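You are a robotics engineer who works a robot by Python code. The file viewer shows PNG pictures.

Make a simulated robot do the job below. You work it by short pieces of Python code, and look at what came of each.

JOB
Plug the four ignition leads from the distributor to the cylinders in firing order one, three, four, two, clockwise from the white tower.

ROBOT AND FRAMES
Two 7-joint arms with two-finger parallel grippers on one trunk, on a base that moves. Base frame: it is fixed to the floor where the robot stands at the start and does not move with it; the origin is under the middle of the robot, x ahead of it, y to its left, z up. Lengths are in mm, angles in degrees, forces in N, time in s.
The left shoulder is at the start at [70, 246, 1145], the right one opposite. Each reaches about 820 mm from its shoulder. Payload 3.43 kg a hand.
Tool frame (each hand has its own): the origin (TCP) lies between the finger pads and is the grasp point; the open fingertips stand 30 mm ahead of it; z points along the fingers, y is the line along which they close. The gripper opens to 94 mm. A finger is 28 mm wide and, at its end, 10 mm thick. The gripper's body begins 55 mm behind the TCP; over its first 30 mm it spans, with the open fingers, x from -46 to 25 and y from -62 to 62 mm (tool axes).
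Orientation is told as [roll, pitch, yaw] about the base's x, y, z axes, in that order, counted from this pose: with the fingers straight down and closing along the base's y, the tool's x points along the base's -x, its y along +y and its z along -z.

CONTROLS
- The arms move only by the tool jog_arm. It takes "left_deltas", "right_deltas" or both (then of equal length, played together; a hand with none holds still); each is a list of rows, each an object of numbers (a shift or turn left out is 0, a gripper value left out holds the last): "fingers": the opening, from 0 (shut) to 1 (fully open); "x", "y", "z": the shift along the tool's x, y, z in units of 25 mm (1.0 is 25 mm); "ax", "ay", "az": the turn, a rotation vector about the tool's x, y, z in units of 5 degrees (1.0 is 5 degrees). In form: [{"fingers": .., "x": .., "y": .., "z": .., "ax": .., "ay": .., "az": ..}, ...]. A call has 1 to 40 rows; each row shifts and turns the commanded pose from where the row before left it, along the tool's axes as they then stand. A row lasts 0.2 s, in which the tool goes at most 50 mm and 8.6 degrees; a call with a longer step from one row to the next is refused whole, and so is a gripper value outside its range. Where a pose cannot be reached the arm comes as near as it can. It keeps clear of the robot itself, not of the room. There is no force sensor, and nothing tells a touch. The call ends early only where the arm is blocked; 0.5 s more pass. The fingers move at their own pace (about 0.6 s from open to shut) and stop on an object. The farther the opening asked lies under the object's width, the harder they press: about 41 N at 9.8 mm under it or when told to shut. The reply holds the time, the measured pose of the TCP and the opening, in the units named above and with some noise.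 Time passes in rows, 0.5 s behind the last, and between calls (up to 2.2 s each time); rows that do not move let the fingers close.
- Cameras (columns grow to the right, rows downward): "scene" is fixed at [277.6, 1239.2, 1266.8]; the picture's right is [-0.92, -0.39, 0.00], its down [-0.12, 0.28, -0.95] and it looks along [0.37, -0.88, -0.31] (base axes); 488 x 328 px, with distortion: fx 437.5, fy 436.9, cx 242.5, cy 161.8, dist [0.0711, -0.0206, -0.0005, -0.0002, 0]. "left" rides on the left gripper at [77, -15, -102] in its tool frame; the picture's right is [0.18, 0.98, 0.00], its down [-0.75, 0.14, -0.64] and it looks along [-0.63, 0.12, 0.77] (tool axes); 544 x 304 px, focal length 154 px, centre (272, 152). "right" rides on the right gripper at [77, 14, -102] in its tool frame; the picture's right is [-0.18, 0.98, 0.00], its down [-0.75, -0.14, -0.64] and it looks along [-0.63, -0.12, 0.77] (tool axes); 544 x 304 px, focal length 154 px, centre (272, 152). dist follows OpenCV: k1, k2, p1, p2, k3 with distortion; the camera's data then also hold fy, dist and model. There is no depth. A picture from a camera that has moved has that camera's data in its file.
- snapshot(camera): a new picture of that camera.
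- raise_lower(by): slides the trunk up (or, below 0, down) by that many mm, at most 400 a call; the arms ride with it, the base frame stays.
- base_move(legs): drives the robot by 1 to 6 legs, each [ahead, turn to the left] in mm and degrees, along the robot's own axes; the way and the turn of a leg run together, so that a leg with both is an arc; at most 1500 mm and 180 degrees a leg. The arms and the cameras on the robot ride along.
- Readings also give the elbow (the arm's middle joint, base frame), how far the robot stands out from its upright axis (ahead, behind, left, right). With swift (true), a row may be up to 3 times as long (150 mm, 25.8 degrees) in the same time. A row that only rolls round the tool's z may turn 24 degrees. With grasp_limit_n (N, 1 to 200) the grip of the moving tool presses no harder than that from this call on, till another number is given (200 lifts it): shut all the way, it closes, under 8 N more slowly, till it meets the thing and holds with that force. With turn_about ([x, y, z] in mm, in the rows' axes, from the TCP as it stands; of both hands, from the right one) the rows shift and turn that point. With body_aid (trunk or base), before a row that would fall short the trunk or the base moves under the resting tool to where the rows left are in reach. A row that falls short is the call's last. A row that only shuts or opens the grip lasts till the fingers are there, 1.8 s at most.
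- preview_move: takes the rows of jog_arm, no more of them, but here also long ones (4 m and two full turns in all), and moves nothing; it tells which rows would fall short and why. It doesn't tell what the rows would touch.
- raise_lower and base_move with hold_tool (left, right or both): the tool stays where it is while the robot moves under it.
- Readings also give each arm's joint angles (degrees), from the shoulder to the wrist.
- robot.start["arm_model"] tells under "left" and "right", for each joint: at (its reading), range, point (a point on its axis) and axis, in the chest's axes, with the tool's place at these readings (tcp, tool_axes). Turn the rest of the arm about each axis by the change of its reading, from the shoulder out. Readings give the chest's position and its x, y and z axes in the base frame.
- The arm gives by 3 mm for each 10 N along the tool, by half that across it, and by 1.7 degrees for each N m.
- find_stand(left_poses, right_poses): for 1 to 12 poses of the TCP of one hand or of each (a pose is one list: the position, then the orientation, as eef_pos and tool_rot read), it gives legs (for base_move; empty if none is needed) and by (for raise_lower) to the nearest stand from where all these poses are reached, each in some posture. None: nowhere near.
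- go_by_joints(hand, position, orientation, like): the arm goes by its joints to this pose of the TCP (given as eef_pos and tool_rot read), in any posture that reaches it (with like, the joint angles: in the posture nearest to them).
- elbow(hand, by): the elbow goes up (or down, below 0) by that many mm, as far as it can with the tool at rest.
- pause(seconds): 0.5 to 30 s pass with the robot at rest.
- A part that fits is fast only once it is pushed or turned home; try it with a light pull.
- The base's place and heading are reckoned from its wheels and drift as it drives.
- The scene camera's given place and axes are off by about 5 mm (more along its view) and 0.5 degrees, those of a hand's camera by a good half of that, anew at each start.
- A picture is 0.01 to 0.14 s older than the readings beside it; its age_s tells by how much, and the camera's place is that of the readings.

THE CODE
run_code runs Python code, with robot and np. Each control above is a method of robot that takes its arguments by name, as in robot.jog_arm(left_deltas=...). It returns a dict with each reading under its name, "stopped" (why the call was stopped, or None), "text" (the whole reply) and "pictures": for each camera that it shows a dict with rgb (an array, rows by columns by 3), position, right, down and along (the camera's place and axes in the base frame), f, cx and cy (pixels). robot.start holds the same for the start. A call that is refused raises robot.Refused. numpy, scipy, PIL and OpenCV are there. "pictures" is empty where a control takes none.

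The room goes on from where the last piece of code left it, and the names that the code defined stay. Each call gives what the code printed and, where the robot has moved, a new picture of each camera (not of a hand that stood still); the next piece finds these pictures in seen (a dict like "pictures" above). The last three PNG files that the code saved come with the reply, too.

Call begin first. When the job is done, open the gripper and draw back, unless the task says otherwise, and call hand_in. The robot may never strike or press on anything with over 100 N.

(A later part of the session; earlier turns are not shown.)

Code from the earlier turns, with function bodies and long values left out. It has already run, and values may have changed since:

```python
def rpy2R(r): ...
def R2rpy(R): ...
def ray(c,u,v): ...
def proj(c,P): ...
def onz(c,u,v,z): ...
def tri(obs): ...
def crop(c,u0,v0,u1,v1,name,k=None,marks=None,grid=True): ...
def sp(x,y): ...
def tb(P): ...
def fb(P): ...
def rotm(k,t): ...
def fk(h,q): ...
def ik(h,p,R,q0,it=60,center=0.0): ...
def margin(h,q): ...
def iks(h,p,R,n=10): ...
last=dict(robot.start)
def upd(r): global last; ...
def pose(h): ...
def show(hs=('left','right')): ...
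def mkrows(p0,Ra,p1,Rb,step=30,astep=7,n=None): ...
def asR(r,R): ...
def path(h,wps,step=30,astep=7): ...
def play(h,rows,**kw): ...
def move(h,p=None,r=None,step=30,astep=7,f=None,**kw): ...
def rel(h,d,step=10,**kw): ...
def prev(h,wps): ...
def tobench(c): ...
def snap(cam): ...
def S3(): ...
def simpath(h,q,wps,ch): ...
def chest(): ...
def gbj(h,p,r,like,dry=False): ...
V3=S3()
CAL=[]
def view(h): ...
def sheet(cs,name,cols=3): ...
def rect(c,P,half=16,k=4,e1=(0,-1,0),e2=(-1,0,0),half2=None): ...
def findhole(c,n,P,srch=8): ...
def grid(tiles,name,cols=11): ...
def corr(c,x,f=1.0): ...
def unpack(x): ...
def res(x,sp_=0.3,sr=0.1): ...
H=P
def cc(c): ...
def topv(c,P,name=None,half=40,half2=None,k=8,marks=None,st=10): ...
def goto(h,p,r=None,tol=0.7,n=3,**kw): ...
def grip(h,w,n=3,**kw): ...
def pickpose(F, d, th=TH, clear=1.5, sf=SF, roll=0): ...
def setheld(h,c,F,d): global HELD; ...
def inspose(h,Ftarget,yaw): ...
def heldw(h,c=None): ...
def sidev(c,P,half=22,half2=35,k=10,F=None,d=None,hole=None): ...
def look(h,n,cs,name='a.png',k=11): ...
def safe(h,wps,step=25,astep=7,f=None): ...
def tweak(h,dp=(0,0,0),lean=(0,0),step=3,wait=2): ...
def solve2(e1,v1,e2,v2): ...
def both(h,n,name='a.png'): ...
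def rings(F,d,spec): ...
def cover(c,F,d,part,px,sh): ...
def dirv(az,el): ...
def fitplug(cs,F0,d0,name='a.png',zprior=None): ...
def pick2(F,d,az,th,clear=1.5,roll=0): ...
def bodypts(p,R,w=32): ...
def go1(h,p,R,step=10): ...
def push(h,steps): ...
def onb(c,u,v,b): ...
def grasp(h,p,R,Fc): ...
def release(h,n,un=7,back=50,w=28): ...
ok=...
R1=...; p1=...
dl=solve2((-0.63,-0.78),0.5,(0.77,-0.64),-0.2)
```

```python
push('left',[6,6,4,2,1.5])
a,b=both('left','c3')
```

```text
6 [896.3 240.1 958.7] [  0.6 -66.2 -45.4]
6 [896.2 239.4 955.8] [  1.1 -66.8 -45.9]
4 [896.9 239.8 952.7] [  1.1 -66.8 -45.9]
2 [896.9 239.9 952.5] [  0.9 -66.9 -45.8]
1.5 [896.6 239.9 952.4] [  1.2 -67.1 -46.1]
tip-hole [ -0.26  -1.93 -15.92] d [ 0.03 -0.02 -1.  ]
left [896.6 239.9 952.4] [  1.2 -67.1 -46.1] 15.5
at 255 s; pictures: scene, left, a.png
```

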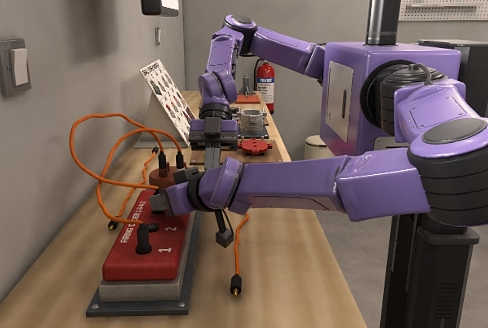

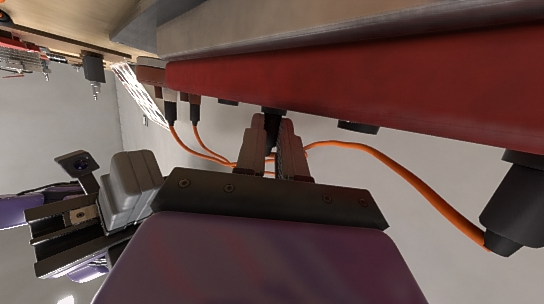

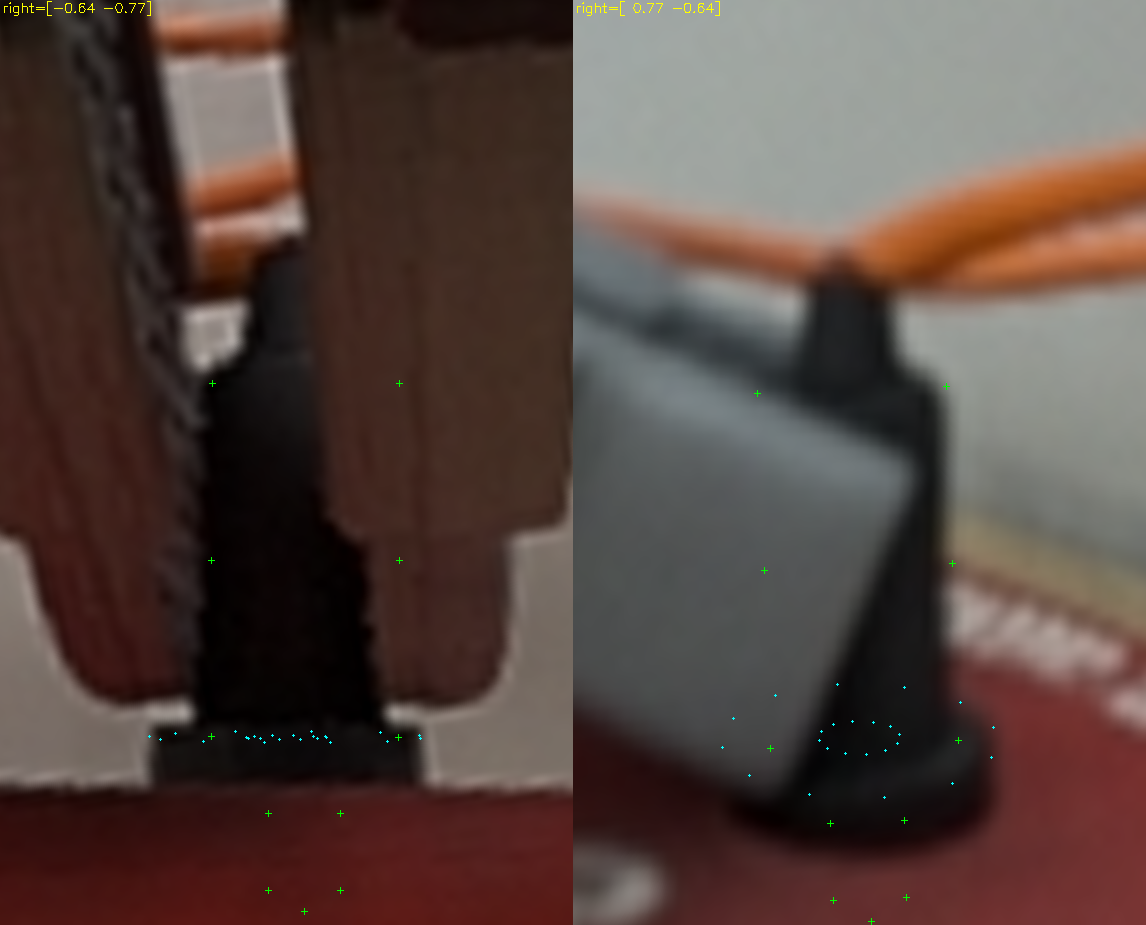

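```python
a,b=release('left','c3',un=8)
ok=safe('left',[((820,330,1040),(0,-35,-55))])
vs=[]
ok=safe('right',[((800,60,1020),(0,-42,85)),((810,-120,1050),(0,-25,85)),((950,-300,1060),(0,20,90))],f=0.35)
if ok:
    robot.pause(seconds=0.5);vs.append(view('right'))
    topv(cc(vs[0]),(1020,-410,859),'b.png',half=90,half2=110,k=4,st=20)
show()
sc=snap('scene')
def ona(c,u,v,a_):
    o,d=ray(c,u,v);return o+d*(a_-o[0])/d[0]
print('lamp',ona(sc,141,14,1135),'sign top',onb(sc,139,70,-455))
```

```text
-7.3 [897.1 239.7 952.8] [  0.6 -66.3 -45.6]
-2 [897.4 239.5 953. ] [  0.3 -65.8 -45.2]
1.3 [897.2 239.5 952.9] [  0.6 -65.9 -45.4]
tip-hole [-33.62  30.9    2.36] d [ 0.01 -0.01 -1.  ]
left [864.1 272.2 971.3] [  0.5 -65.8 -45.5] 28.3
STOPPED: stopped in row 24 (right hand): the arm was blocked; the commanded pose is now the measured one
time_s: 267.4
left_eef_pos: [601.2, 639.0, 1043.4]
left_tool_rot: [0.3, -35.2, -30.0]
left_grip_width: 28.3
left_joint angles: [103.6, 97.5, 86.3, 135.0, -52.5, -76.2, 3.1]
left_elbow: [182.5, 744.2, 1146.4]
right_eef_pos: [943.9, 143.1, 1056.7]
right_tool_rot: [0.3, 11.3, 114.1]
right_grip_width: 33.3
right_joint angles: [128.2, 55.2, 56.9, 99.5, -40.1, -115.0, -13.8]
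right_elbow: [751.9, -102.0, 1251.8]
right joints allow a turn about the tool's z of: [260.0, -190.0]
trunk travel left (down, up): [-730.0, 110.0]
robot x, y, heading: [354.5, 227.8, 25.0]
stands out: [558.0, 272.0, 603.0, 549.0]
chest position: [347.1, 226.9, 1148.7]
chest axes: [[0.908, 0.4189, 0.0039], [-0.4189, 0.908, 0.0014], [-0.0029, -0.0029, 1.0]]
stopped in row 24 (right hand): the arm was blocked; the commanded pose is now the measured one
SHORT [ 916.41 -267.62 1056.7 ] time_s: 267.4
left_eef_pos: [601.2, 639.0, 1043.4]
left_tool_rot: [0.3, -35.2, -30.0]
left_grip_width: 28.3
left_joint angles: [103.6, 97.5, 86.3, 135.0, -52.5, -76.2, 3.1]
left_elbow: [182.5, 744.2, 1146.4]
right_eef_pos: [943.9, 143.1, 1056.7]
right_tool_rot: [0.3, 11.3, 114.1]
right_grip_width: 33.3
right_joint angles: [128.2, 55.2, 56.9, 99.5, -40.1, -115.0, -13.8]
right_elbow: [751.9, -102.0, 1251.8]
right joints allow a turn about the tool's z of: [260.0, -190.0]
trunk travel left (down, up): [-730.0, 110.0]
robot x, y, heading: [354.5, 227.8, 25.0]
stands out: [558.0, 272.0, 603.0, 549.0]
chest position: [347.1, 226.9, 1148.7]
chest axes: [[0.908, 0.4189, 0.0039], [-0.4189, 0.908, 0.0014], [-0.0029, -0.0029, 1.0]]
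stopped in row 24 (right hand): the arm was blocked; the commanded pose is now the measured one
left [ 814.4  326.5 1043.4] [  0.3 -35.2 -54.9] grip 28.3 q [104, 98, 86, 135, -52, -76, 3] elb [ 479.  598. 1146.]
right [ 916.4 -267.6 1056.7] [ 0.3 11.3 89.2] grip 33.3 q [128, 55, 57, 100, -40, -115, -14] elb [ 639. -409. 1252.]
chest [ 410.4   59.7 1148.7] hd 0.1 t 267.4
lamp [1135.   -934.33 1288.15] sign top [1065.59 -455.   1112.27]
at 267 s; pictures: scene, right, left, a.png
```

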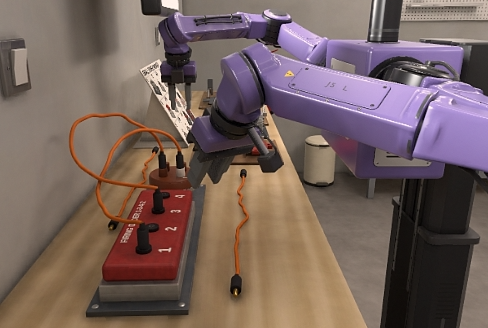

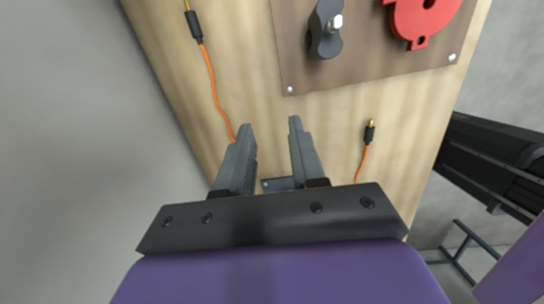

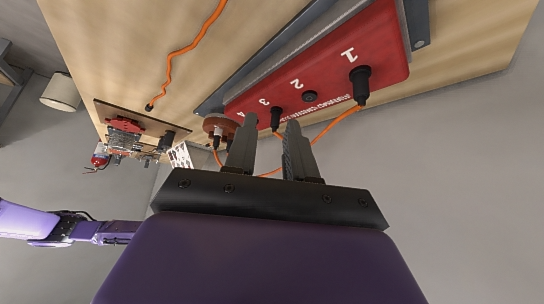

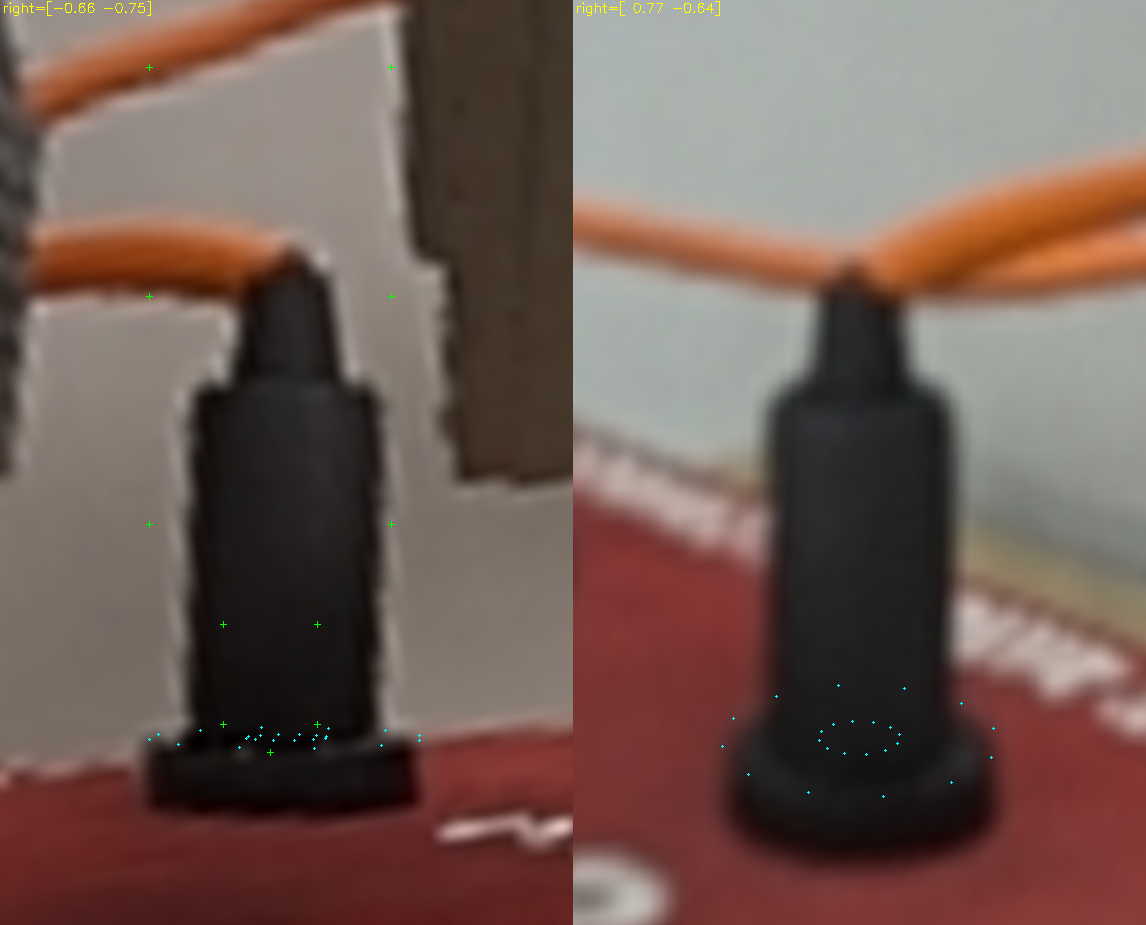

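```python
r=upd(robot.pause(seconds=1.5));show();print(last['chest axes'],last['robot x, y, heading'])
sc=snap('scene');l=view('left');a=view('right')
q=np.array(last['right_joint angles']);pts=fk('right',q)[2]+chest();print(pts.round())
crop(sc,130,0,400,170,'a.png',marks=proj(sc,pts));crop(l,0,130,220,290,'b.png');crop(a,0,0,544,304,'c.png',k=2)
```

```text
left [ 816.7  327.7 1042. ] [  0.3 -35.1 -54.8] grip 28.3 q [104, 98, 86, 135, -52, -76, 3] elb [ 479.  601. 1148.]
right [ 917.8 -265.8 1054.6] [ 0.4 11.2 89.2] grip 33.3 q [128, 55, 57, 99, -40, -115, -14] elb [ 639. -410. 1251.]
chest [ 411.7   58.8 1149.8] hd 0.1 t 268.9
[[0.9078, 0.4195, 0.0022], [-0.4195, 0.9078, 0.0014], [-0.0014, -0.0022, 1.0]] [354.6, 227.8, 25.0]
[[ 482. -118. 1150.]
 [ 482. -188. 1150.]
 [ 521. -259. 1180.]
 [ 638. -411. 1252.]
 [ 740. -368. 1255.]
 [ 920. -230. 1241.]
 [ 920. -241. 1187.]]
at 269 s; pictures: scene, a.png, b.png, c.png
```

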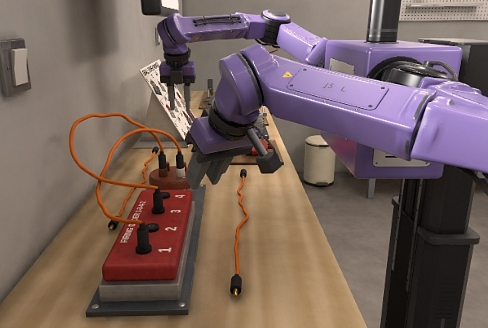

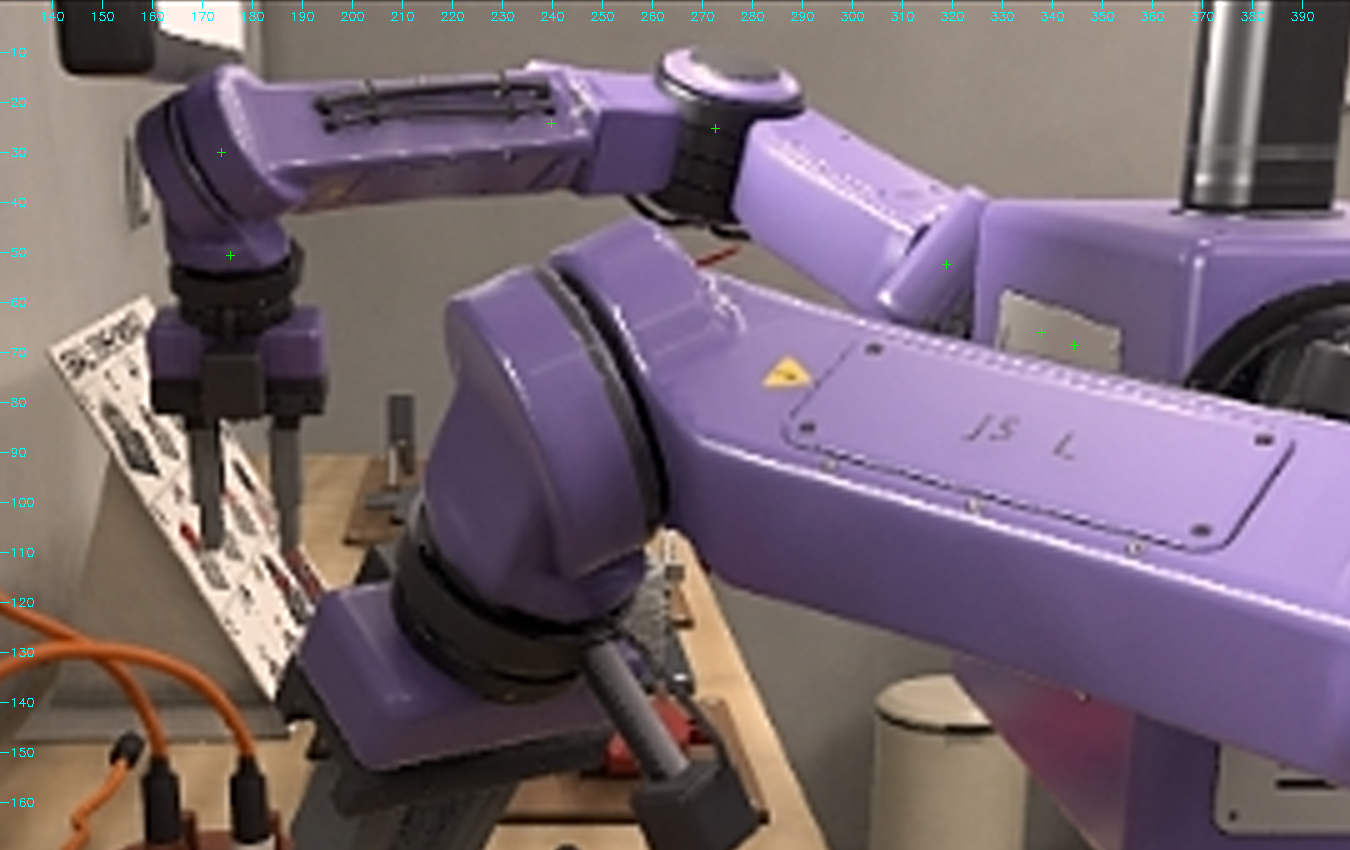

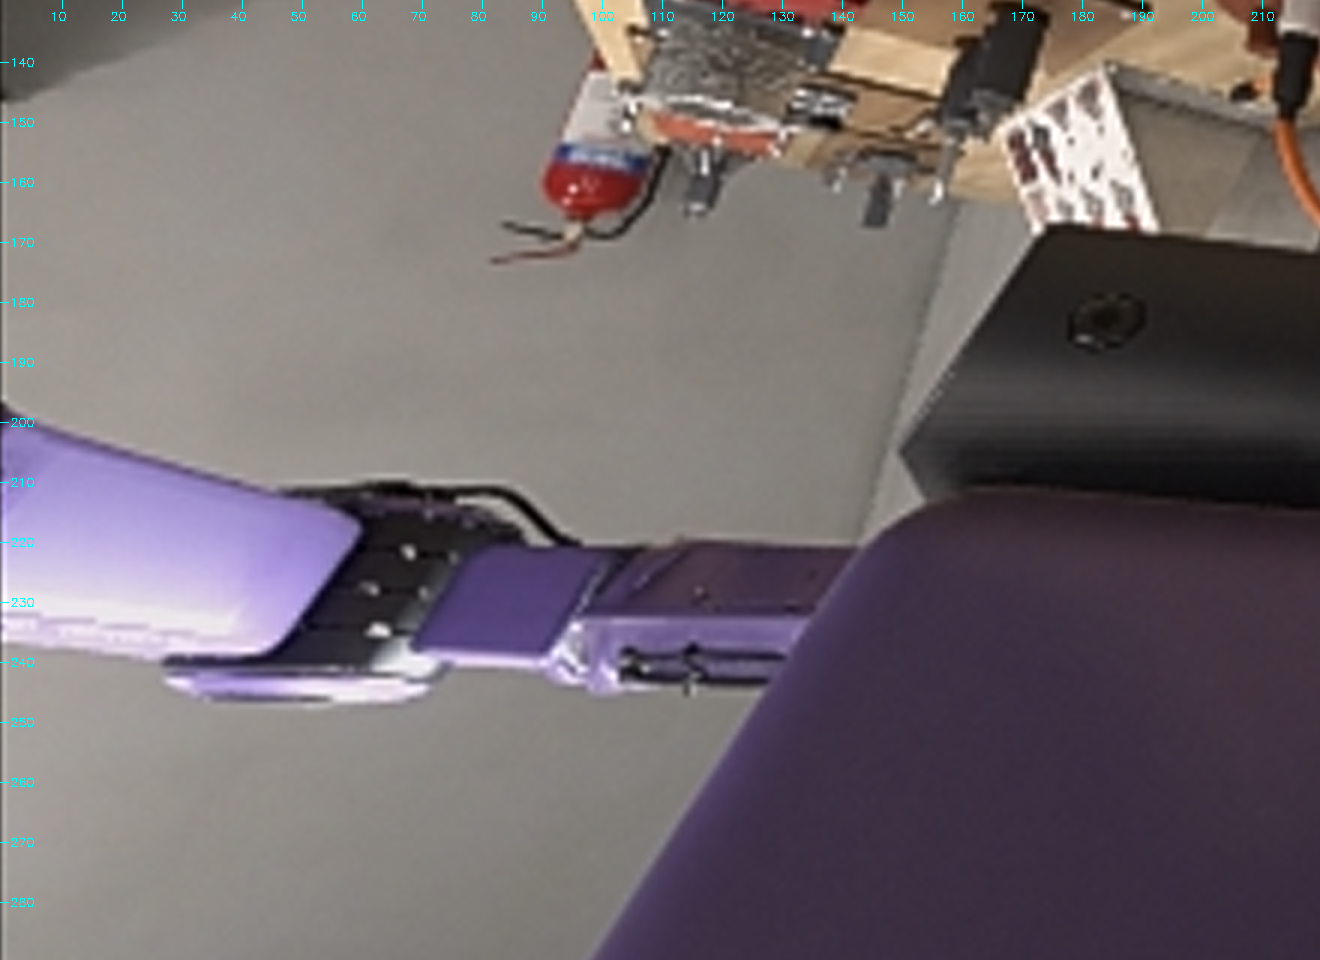

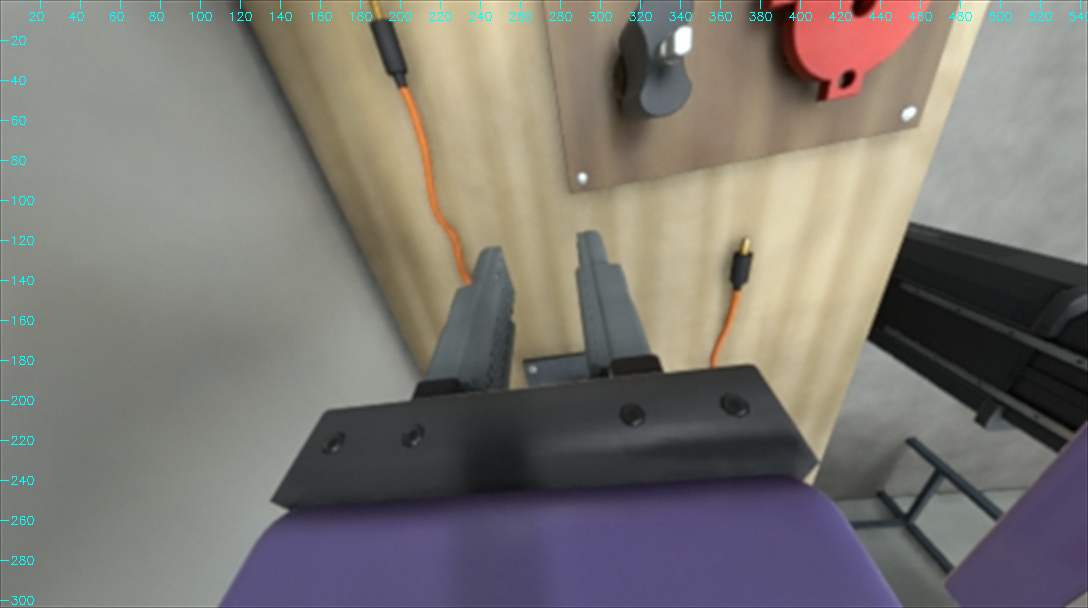

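```python
def camgap(h):
    q=np.array(last[h+'_joint angles']);p,R,pts,axs=fk(h,q);s_=1 if h=='right' else -1
    out=[]
    for c in [(77,14*s_,-102),(99,18*s_,-129)]:
        X=p+R@np.array(c);A_,B_=pts[3],pts[5];u=(B_-A_)/np.linalg.norm(B_-A_);t=np.clip((X-A_)@u,0,np.linalg.norm(B_-A_));out.append(round(np.linalg.norm(X-A_-t*u)))
    return out
print(camgap('right'))
r=upd(robot.elbow(hand='right',by=40));show(['right']);print(camgap('right'))
for p,rr in [((935,-275,1050),(0,14,90)),((955,-290,1040),(0,18,90)),((980,-310,1020),(0,20,90))]:
    ok=safe('right',[(np.array(p),rr)],step=8,astep=2);show(['right']);print(camgap('right'))
    if not ok:break
vs=[view('right')]
topv(cc(vs[0]),(1020,-410,859),'b.png',half=90,half2=110,k=4,st=20)
```

```text
[101, 91]
right [ 919.9 -264.7 1053.8] [ 0.5 11.4 89.3] grip 33.3 q [140, 49, 41, 100, -38, -104, -22] elb [ 631. -389. 1288.]
chest [ 413.3   61.7 1148.7] hd 0.1 t 270.1
[108, 99]
right [ 932.1 -276.8 1048.1] [ 0.3 14.  90.2] grip 33.3 q [138, 47, 40, 96, -39, -103, -24] elb [ 640. -384. 1290.]
chest [ 411.3   60.2 1148.1] hd 0.1 t 271.3
[109, 101]
right [ 958.4 -289.2 1042.1] [-0.2 18.  89.7] grip 33.3 q [134, 43, 40, 90, -42, -102, -26] elb [ 658. -365. 1291.]
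chest [ 413.9   61.2 1148.5] hd 0.1 t 273.0
[110, 103]
right [ 979.  -310.  1020.5] [ 0.3 19.8 90.2] grip 33.3 q [130, 42, 40, 85, -46, -100, -30] elb [ 676. -361. 1276.]
chest [ 414.2   61.3 1148.5] hd 0.1 t 274.5
[112, 106]
at 274 s; pictures: scene, right, b.png
```

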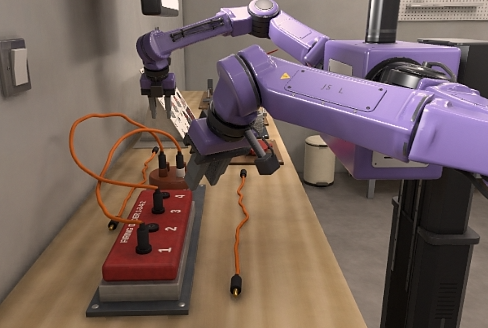

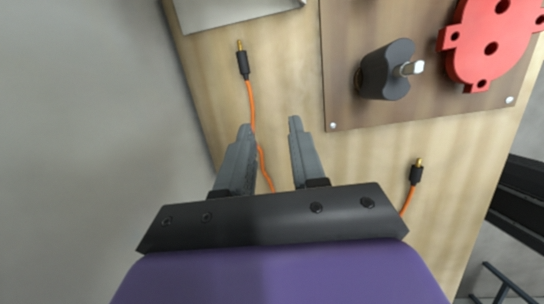

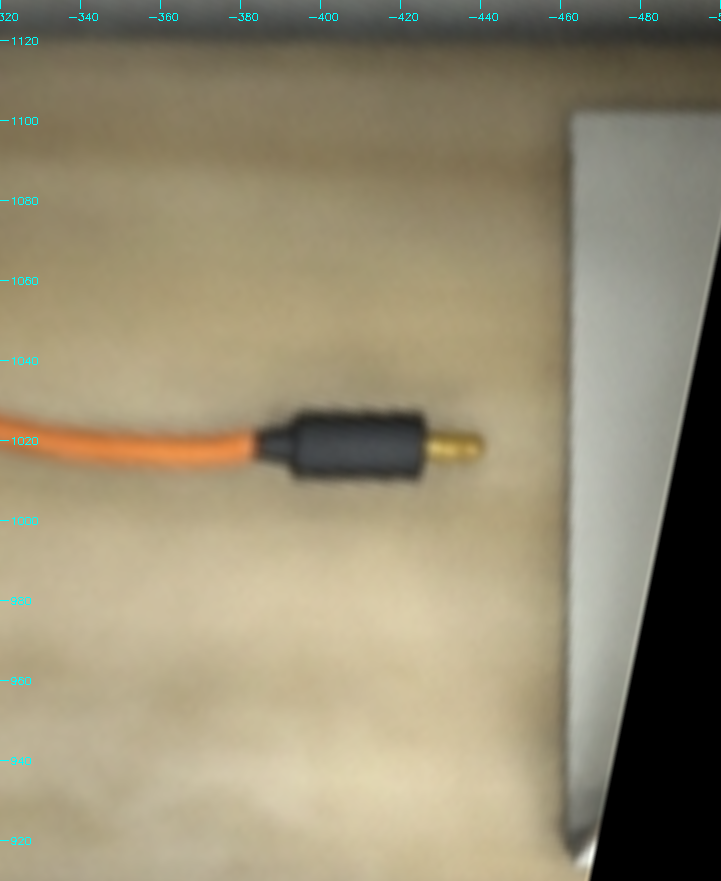

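```python
p,R=pick2((1018.5,-426,859),(0,-1),-90,30)
if safe('right',[(p+[0,20,80],R),(p+[0,0,35],R)],step=15,astep=4):
    robot.pause(seconds=0.5);a=view('right');show(['right'])
    F,d=fitplug([vs[0],a],(1018.5,-426,859),(0,-1,0),zprior=859)
    topv(cc(a),(1018,-410,859),'b.png',half=60,half2=45,k=8)
```

```text
right [1019.5 -395.6  921.1] [-0.3 30.4 89.8] grip 33.3 q [112, 38, 38, 68, -62, -89, -39] elb [ 714. -352. 1216.]
chest [ 413.3   62.  1149. ] hd 0.1 t 277.1
F [1019.74 -423.89  859.01] az,el [-89.86  -2.64] shifts [ 0.51 -0.67 -0.34  0.14]
at 278 s; pictures: scene, right, a.png, b.png
```

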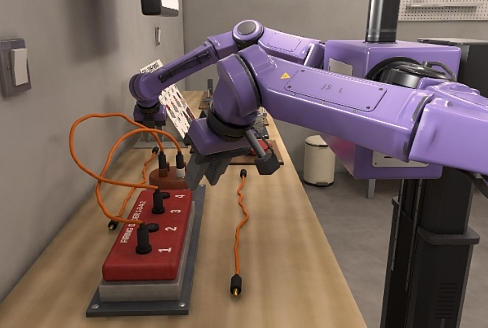

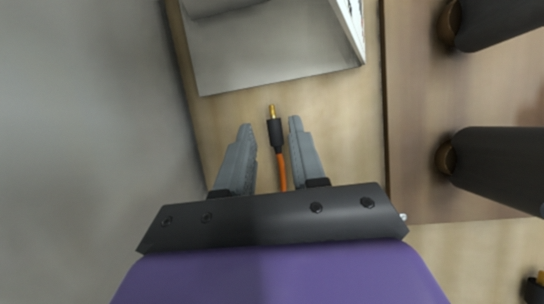

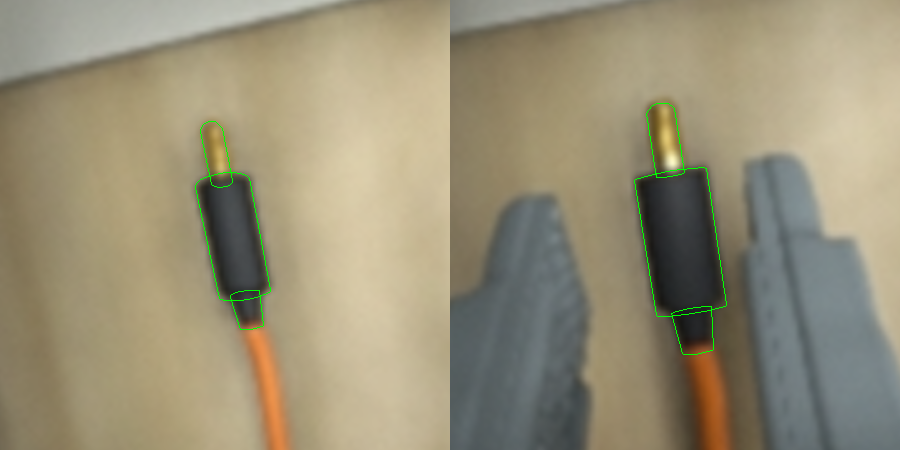

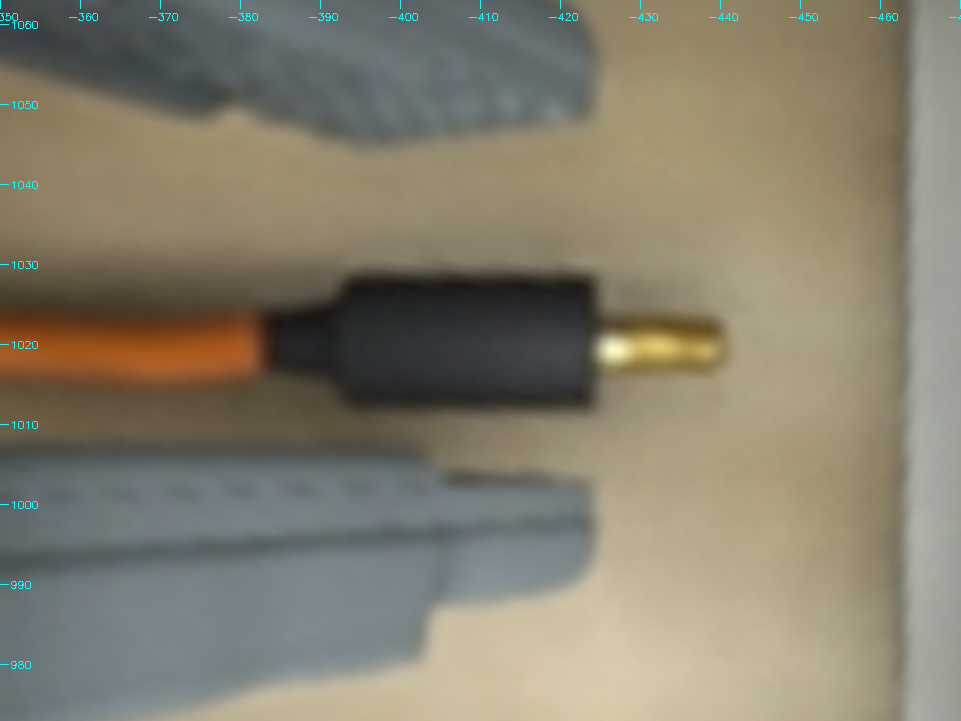

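```python
p,R=pick2((1020,-423.8,859),(0,-1),-90,30)
b=grasp('right',p,R,(1020,-410))
p,R=pose('right')
wps=[(p+[0,15,60],R),((1005,-360,1100),R),((960,-340,1280),(0,40,90)),((880,-280,1440),(0,50,90))]
prev('right',wps)
qs=simpath('right',np.array(last['right_joint angles']),wps,chest());print(None if qs is None else qs[::15].round())
```

```text
err [-0.82  0.68 10.02]
err [ 1.86 -0.68 -0.28]
right [1022.1 -393.8  884.3] [ 0.2 29.9 90.2] grip 16.7 q [107, 36, 38, 65, -62, -84, -40] elb [ 722. -341. 1198.]
chest [ 413.2   62.2 1149. ] hd 0.1 t 281.2
every row is in reach
[[ 107.   36.   38.   65.  -62.  -84.  -40.]
 [ 116.   35.   34.   68.  -56.  -89.  -39.]
 [ 135.   33.   32.   72.  -41. -106.  -38.]
 [ 153.   20.   23.   67.  -24. -124.  -39.]
 [ 167.   -2.    6.   58.   -0. -136.  -50.]]
at 281 s; pictures: scene, right, a.png
```

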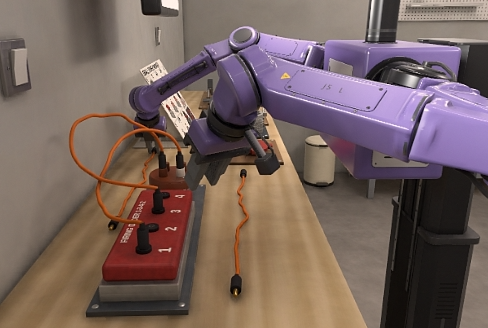

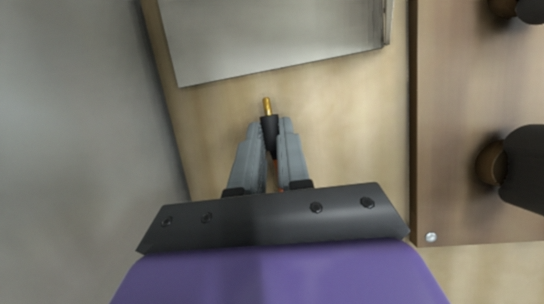

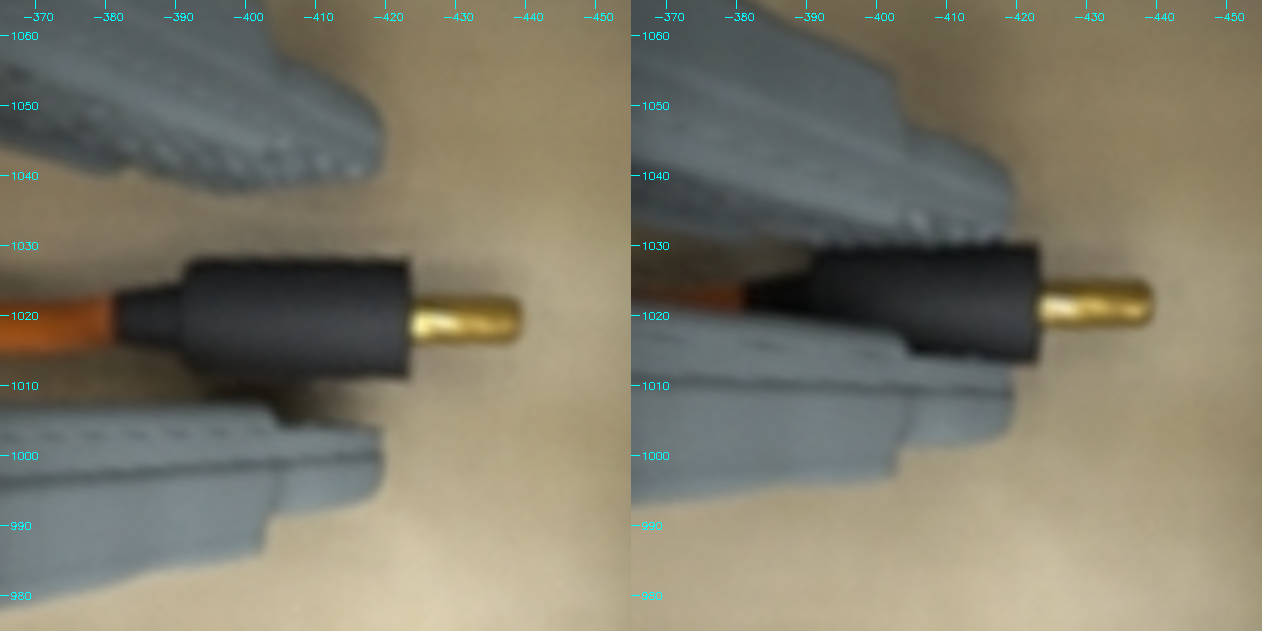

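```python
setheld('right',b,(1021.7,-423.3,860),(0,-1,0))
ok=safe('left',[((790,200,1040),(0,-25,-55))],step=20,astep=5)
ok=safe('right',wps[:3],step=15,astep=4);show()
```

```text
held (array([13.42,  0.36, 35.75]), array([0.87, 0.  , 0.5 ]))
STOPPED: stopped in row 16 (right hand): the arm was blocked; the commanded pose is now the measured one
time_s: 286.7
left_eef_pos: [633.3, 514.7, 1041.6]
left_tool_rot: [0.0, -25.1, -30.3]
left_grip_width: 28.3
left_joint angles: [108.1, 70.6, 85.7, 140.3, -59.5, -82.0, 39.3]
left_elbow: [305.3, 772.8, 1185.7]
right_eef_pos: [1065.6, 92.5, 1060.9]
right_tool_rot: [1.3, 29.9, 115.7]
right_grip_width: 16.7
right_joint angles: [128.7, 37.4, 38.2, 73.4, -47.2, -107.4, -35.1]
right_elbow: [766.6, -27.0, 1283.5]
right joints allow a turn about the tool's z of: [260.0, -150.0]
trunk travel left (down, up): [-728.0, 112.0]
robot x, y, heading: [354.6, 227.9, 25.0]
stands out: [655.0, 272.0, 571.0, 486.0]
chest position: [351.1, 230.1, 1148.4]
chest axes: [[0.9078, 0.4193, -0.0004], [-0.4193, 0.9078, 0.0009], [0.0007, -0.0007, 1.0]]
stopped in row 16 (right hand): the arm was blocked; the commanded pose is now the measured one
SHORT [1005.49 -364.75 1060.9 ] time_s: 286.7
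left_eef_pos: [633.3, 514.7, 1041.6]
left_tool_rot: [0.0, -25.1, -30.3]
left_grip_width: 28.3
left_joint angles: [108.1, 70.6, 85.7, 140.3, -59.5, -82.0, 39.3]
left_elbow: [305.3, 772.8, 1185.7]
right_eef_pos: [1065.6, 92.5, 1060.9]
right_tool_rot: [1.3, 29.9, 115.7]
right_grip_width: 16.7
right_joint angles: [128.7, 37.4, 38.2, 73.4, -47.2, -107.4, -35.1]
right_elbow: [766.6, -27.0, 1283.5]
right joints allow a turn about the tool's z of: [260.0, -150.0]
trunk travel left (down, up): [-728.0, 112.0]
robot x, y, heading: [354.6, 227.9, 25.0]
stands out: [655.0, 272.0, 571.0, 486.0]
chest position: [351.1, 230.1, 1148.4]
chest axes: [[0.9078, 0.4193, -0.0004], [-0.4193, 0.9078, 0.0009], [0.0007, -0.0007, 1.0]]
stopped in row 16 (right hand): the arm was blocked; the commanded pose is now the measured one
left [ 791.1  200.2 1041.6] [ -0.  -25.1 -55.2] grip 28.3 q [108, 71, 86, 140, -60, -82, 39] elb [ 602.  572. 1186.]
right [1005.5 -364.8 1060.9] [ 1.3 29.9 90.8] grip 16.7 q [129, 37, 38, 73, -47, -107, -35] elb [ 684. -347. 1284.]
chest [ 415.3   60.9 1148.4] hd 0.1 t 286.7
at 287 s; pictures: scene, right, left
```

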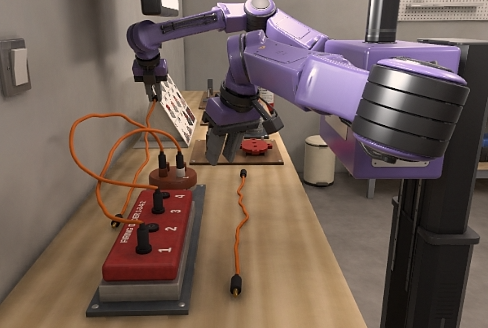

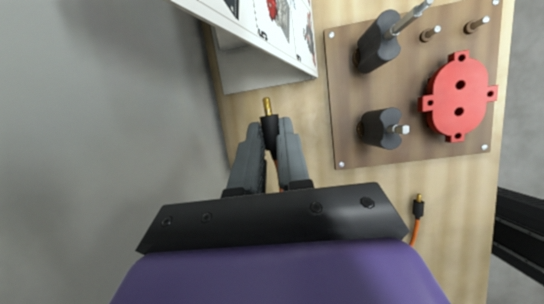

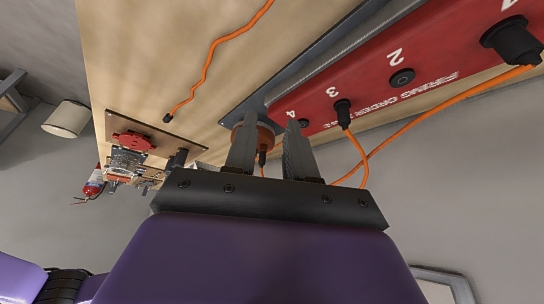

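```python
sc=snap('scene');l=view('left')
crop(sc,110,0,220,70,'a.png')
crop(V3['left'],60,140,200,304,'b.png')
sheet([l,CAL[10],CAL[11],CAL[16],CAL[9],CAL[17]],'c.png')
```

```text
at 287 s; pictures: a.png, b.png, c.png
```

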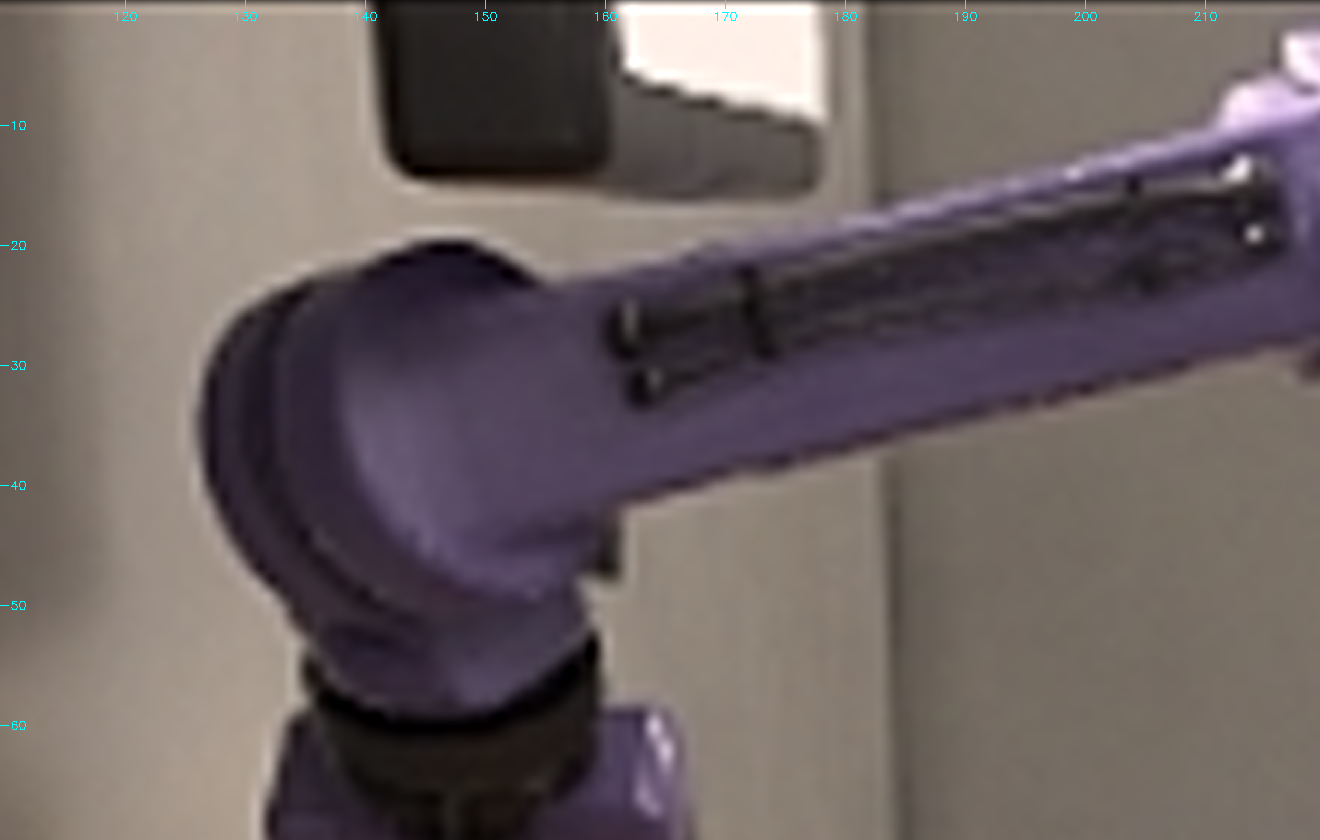

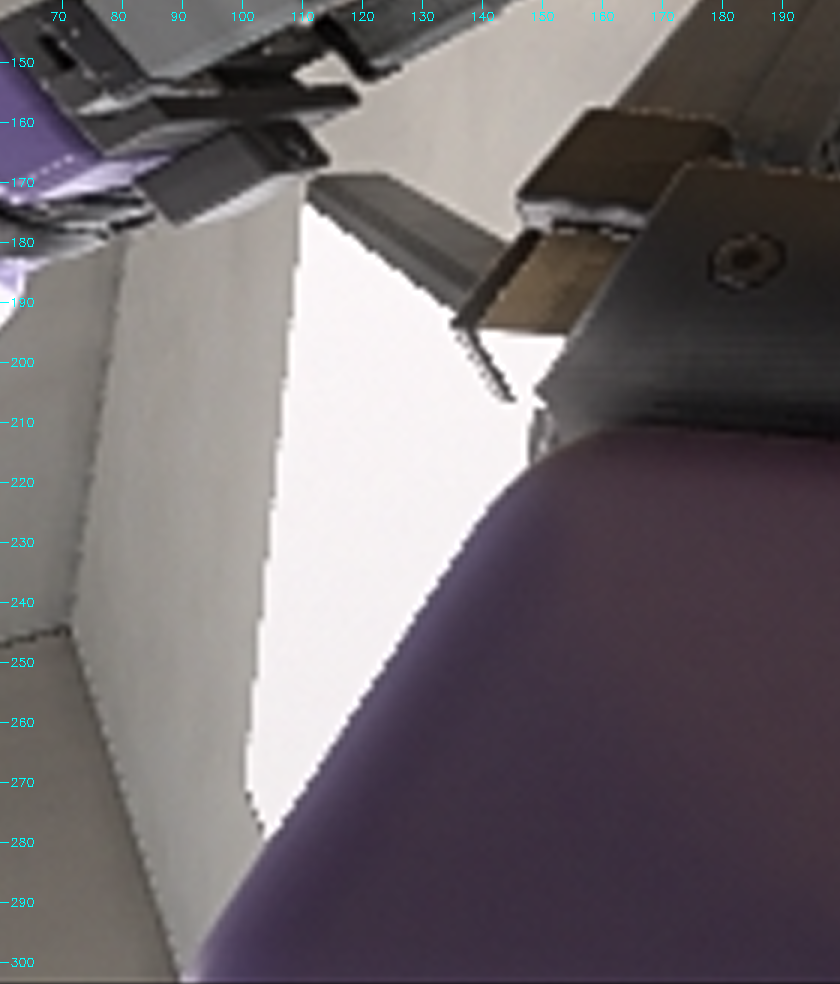

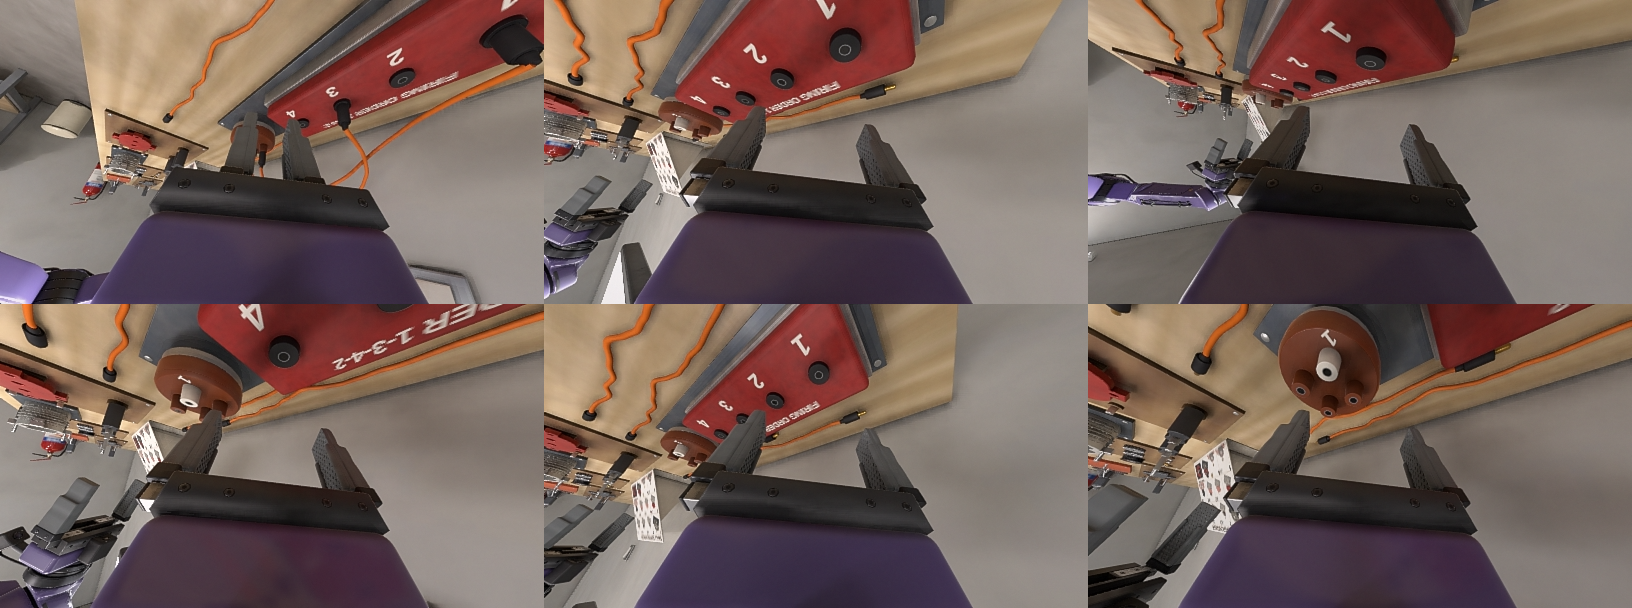

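```python
Pf,e=tri([(sc,178,9.8),(cc(V3['left']),110.3,173.5),(cc(CAL[10]),75,254)]);print('far white corner',Pf,e)
print('far top',onb(cc(V3['left']),100.5,270,Pf[1]))
for da in(-20,0,20):print('near white corner if a=',Pf[0]+da,ona(sc,161.3,5.5,Pf[0]+da))
zc=Pf[2];print('near by height',onz(sc,161.3,5.5,zc))
print('edge in V3 left',[onz(cc(V3['left']),u,v,zc) for u,v in[(120,180.5),(135,191)]])
crop(V3['right'],380,140,520,304,'a.png')
sheet([V3['right'],CAL[1],CAL[2],CAL[3],CAL[7],V3['left']],'c.png')
```

```text
far white corner [ 924.83 -430.98 1295.91] [array([ 1. , -0.1]), array([1.5, 0.8]), array([-0.1, -1.1])]
far top [ 931.42 -430.98 1674.59]
near white corner if a= 904.829910059312 [ 904.83   84.12 1292.88]
near white corner if a= 924.829910059312 [ 924.83  -56.49 1296.85]
near white corner if a= 944.829910059312 [ 944.83 -197.1  1300.82]
near by height [ 920.11  -23.28 1295.91]
edge in V3 left [array([ 923.81, -317.57, 1295.91]), array([ 925.08, -170.97, 1295.91])]
at 287 s; pictures: a.png, c.png
```

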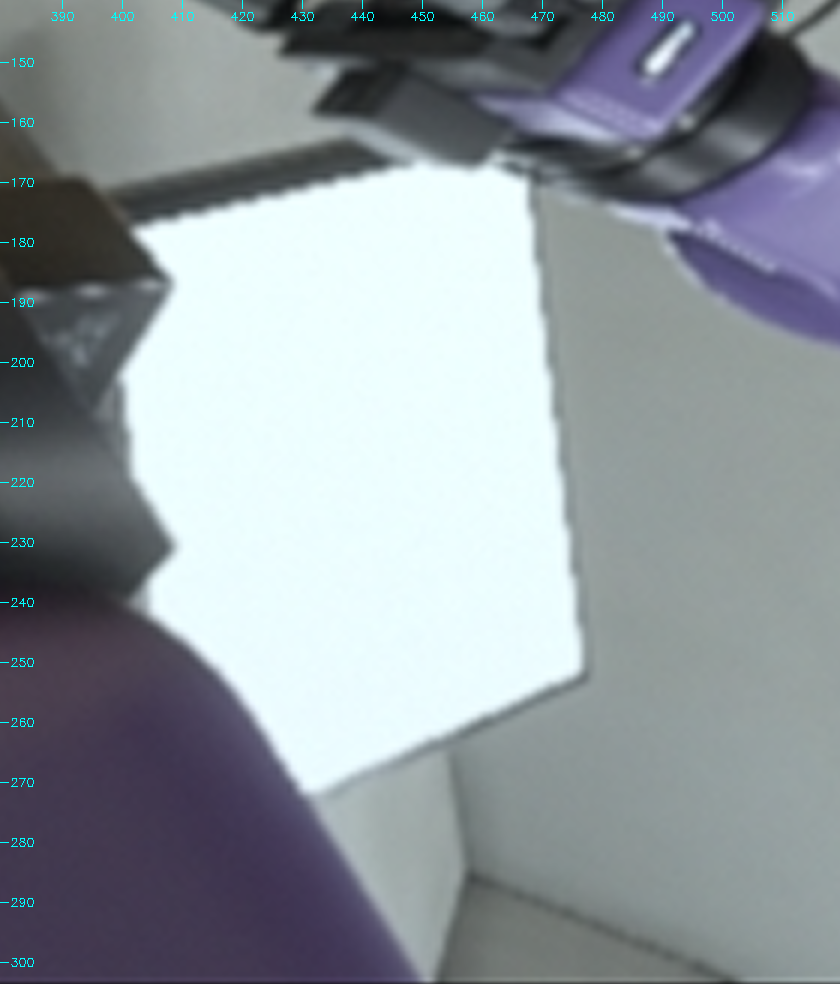

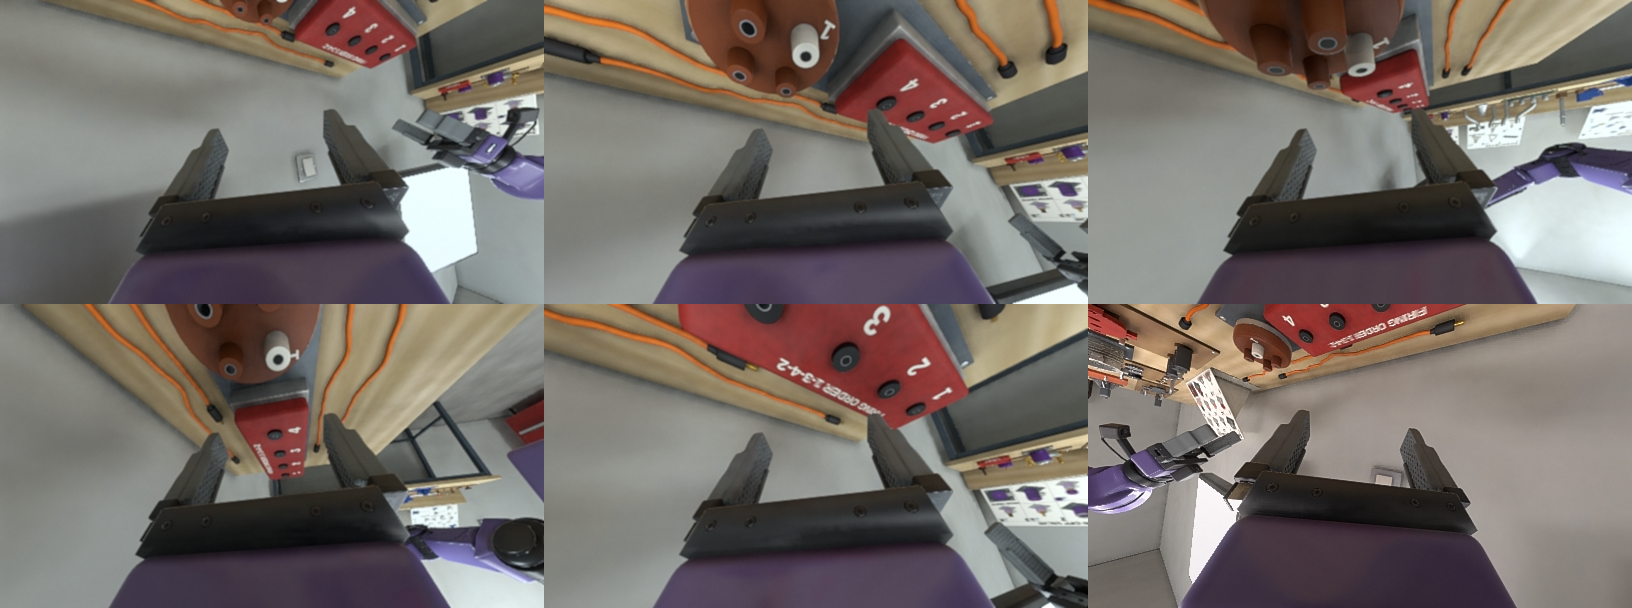

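```python
print('left panel',tri([(cc(V3['right']),467.5,168),(cc(CAL[1]),515,281)]))
ok=safe('right',[((1000,-360,1020),(0,30,90))],step=10,astep=3)
ok=safe('left',[((810,300,1050),(0,-35,-70)),((810,280,1080),(0,-75,-85)),((810,280,1110),(0,-100,-85))],step=15,astep=5)
show();l=view('left');crop(l,0,0,544,304,'a.png',k=3)
```

```text
left panel (array([ 882.32,  688.77, 1266.19]), [array([-17.9,  -2.8]), array([33.9, 11. ])])
left [ 809.6  279.1 1109.3] [179.4 -79.9  95.4] grip 28.3 q [105, 95, 63, 122, 30, -70, -88] elb [ 493.  595. 1137.]
right [ 999.7 -359.6 1021.6] [-0.3 30.3 90.1] grip 16.7 q [127, 38, 36, 78, -52, -101, -33] elb [ 686. -352. 1275.]
chest [ 414.7   61.  1149. ] hd 0.1 t 293.2
at 293 s; pictures: scene, right, left, a.png
```

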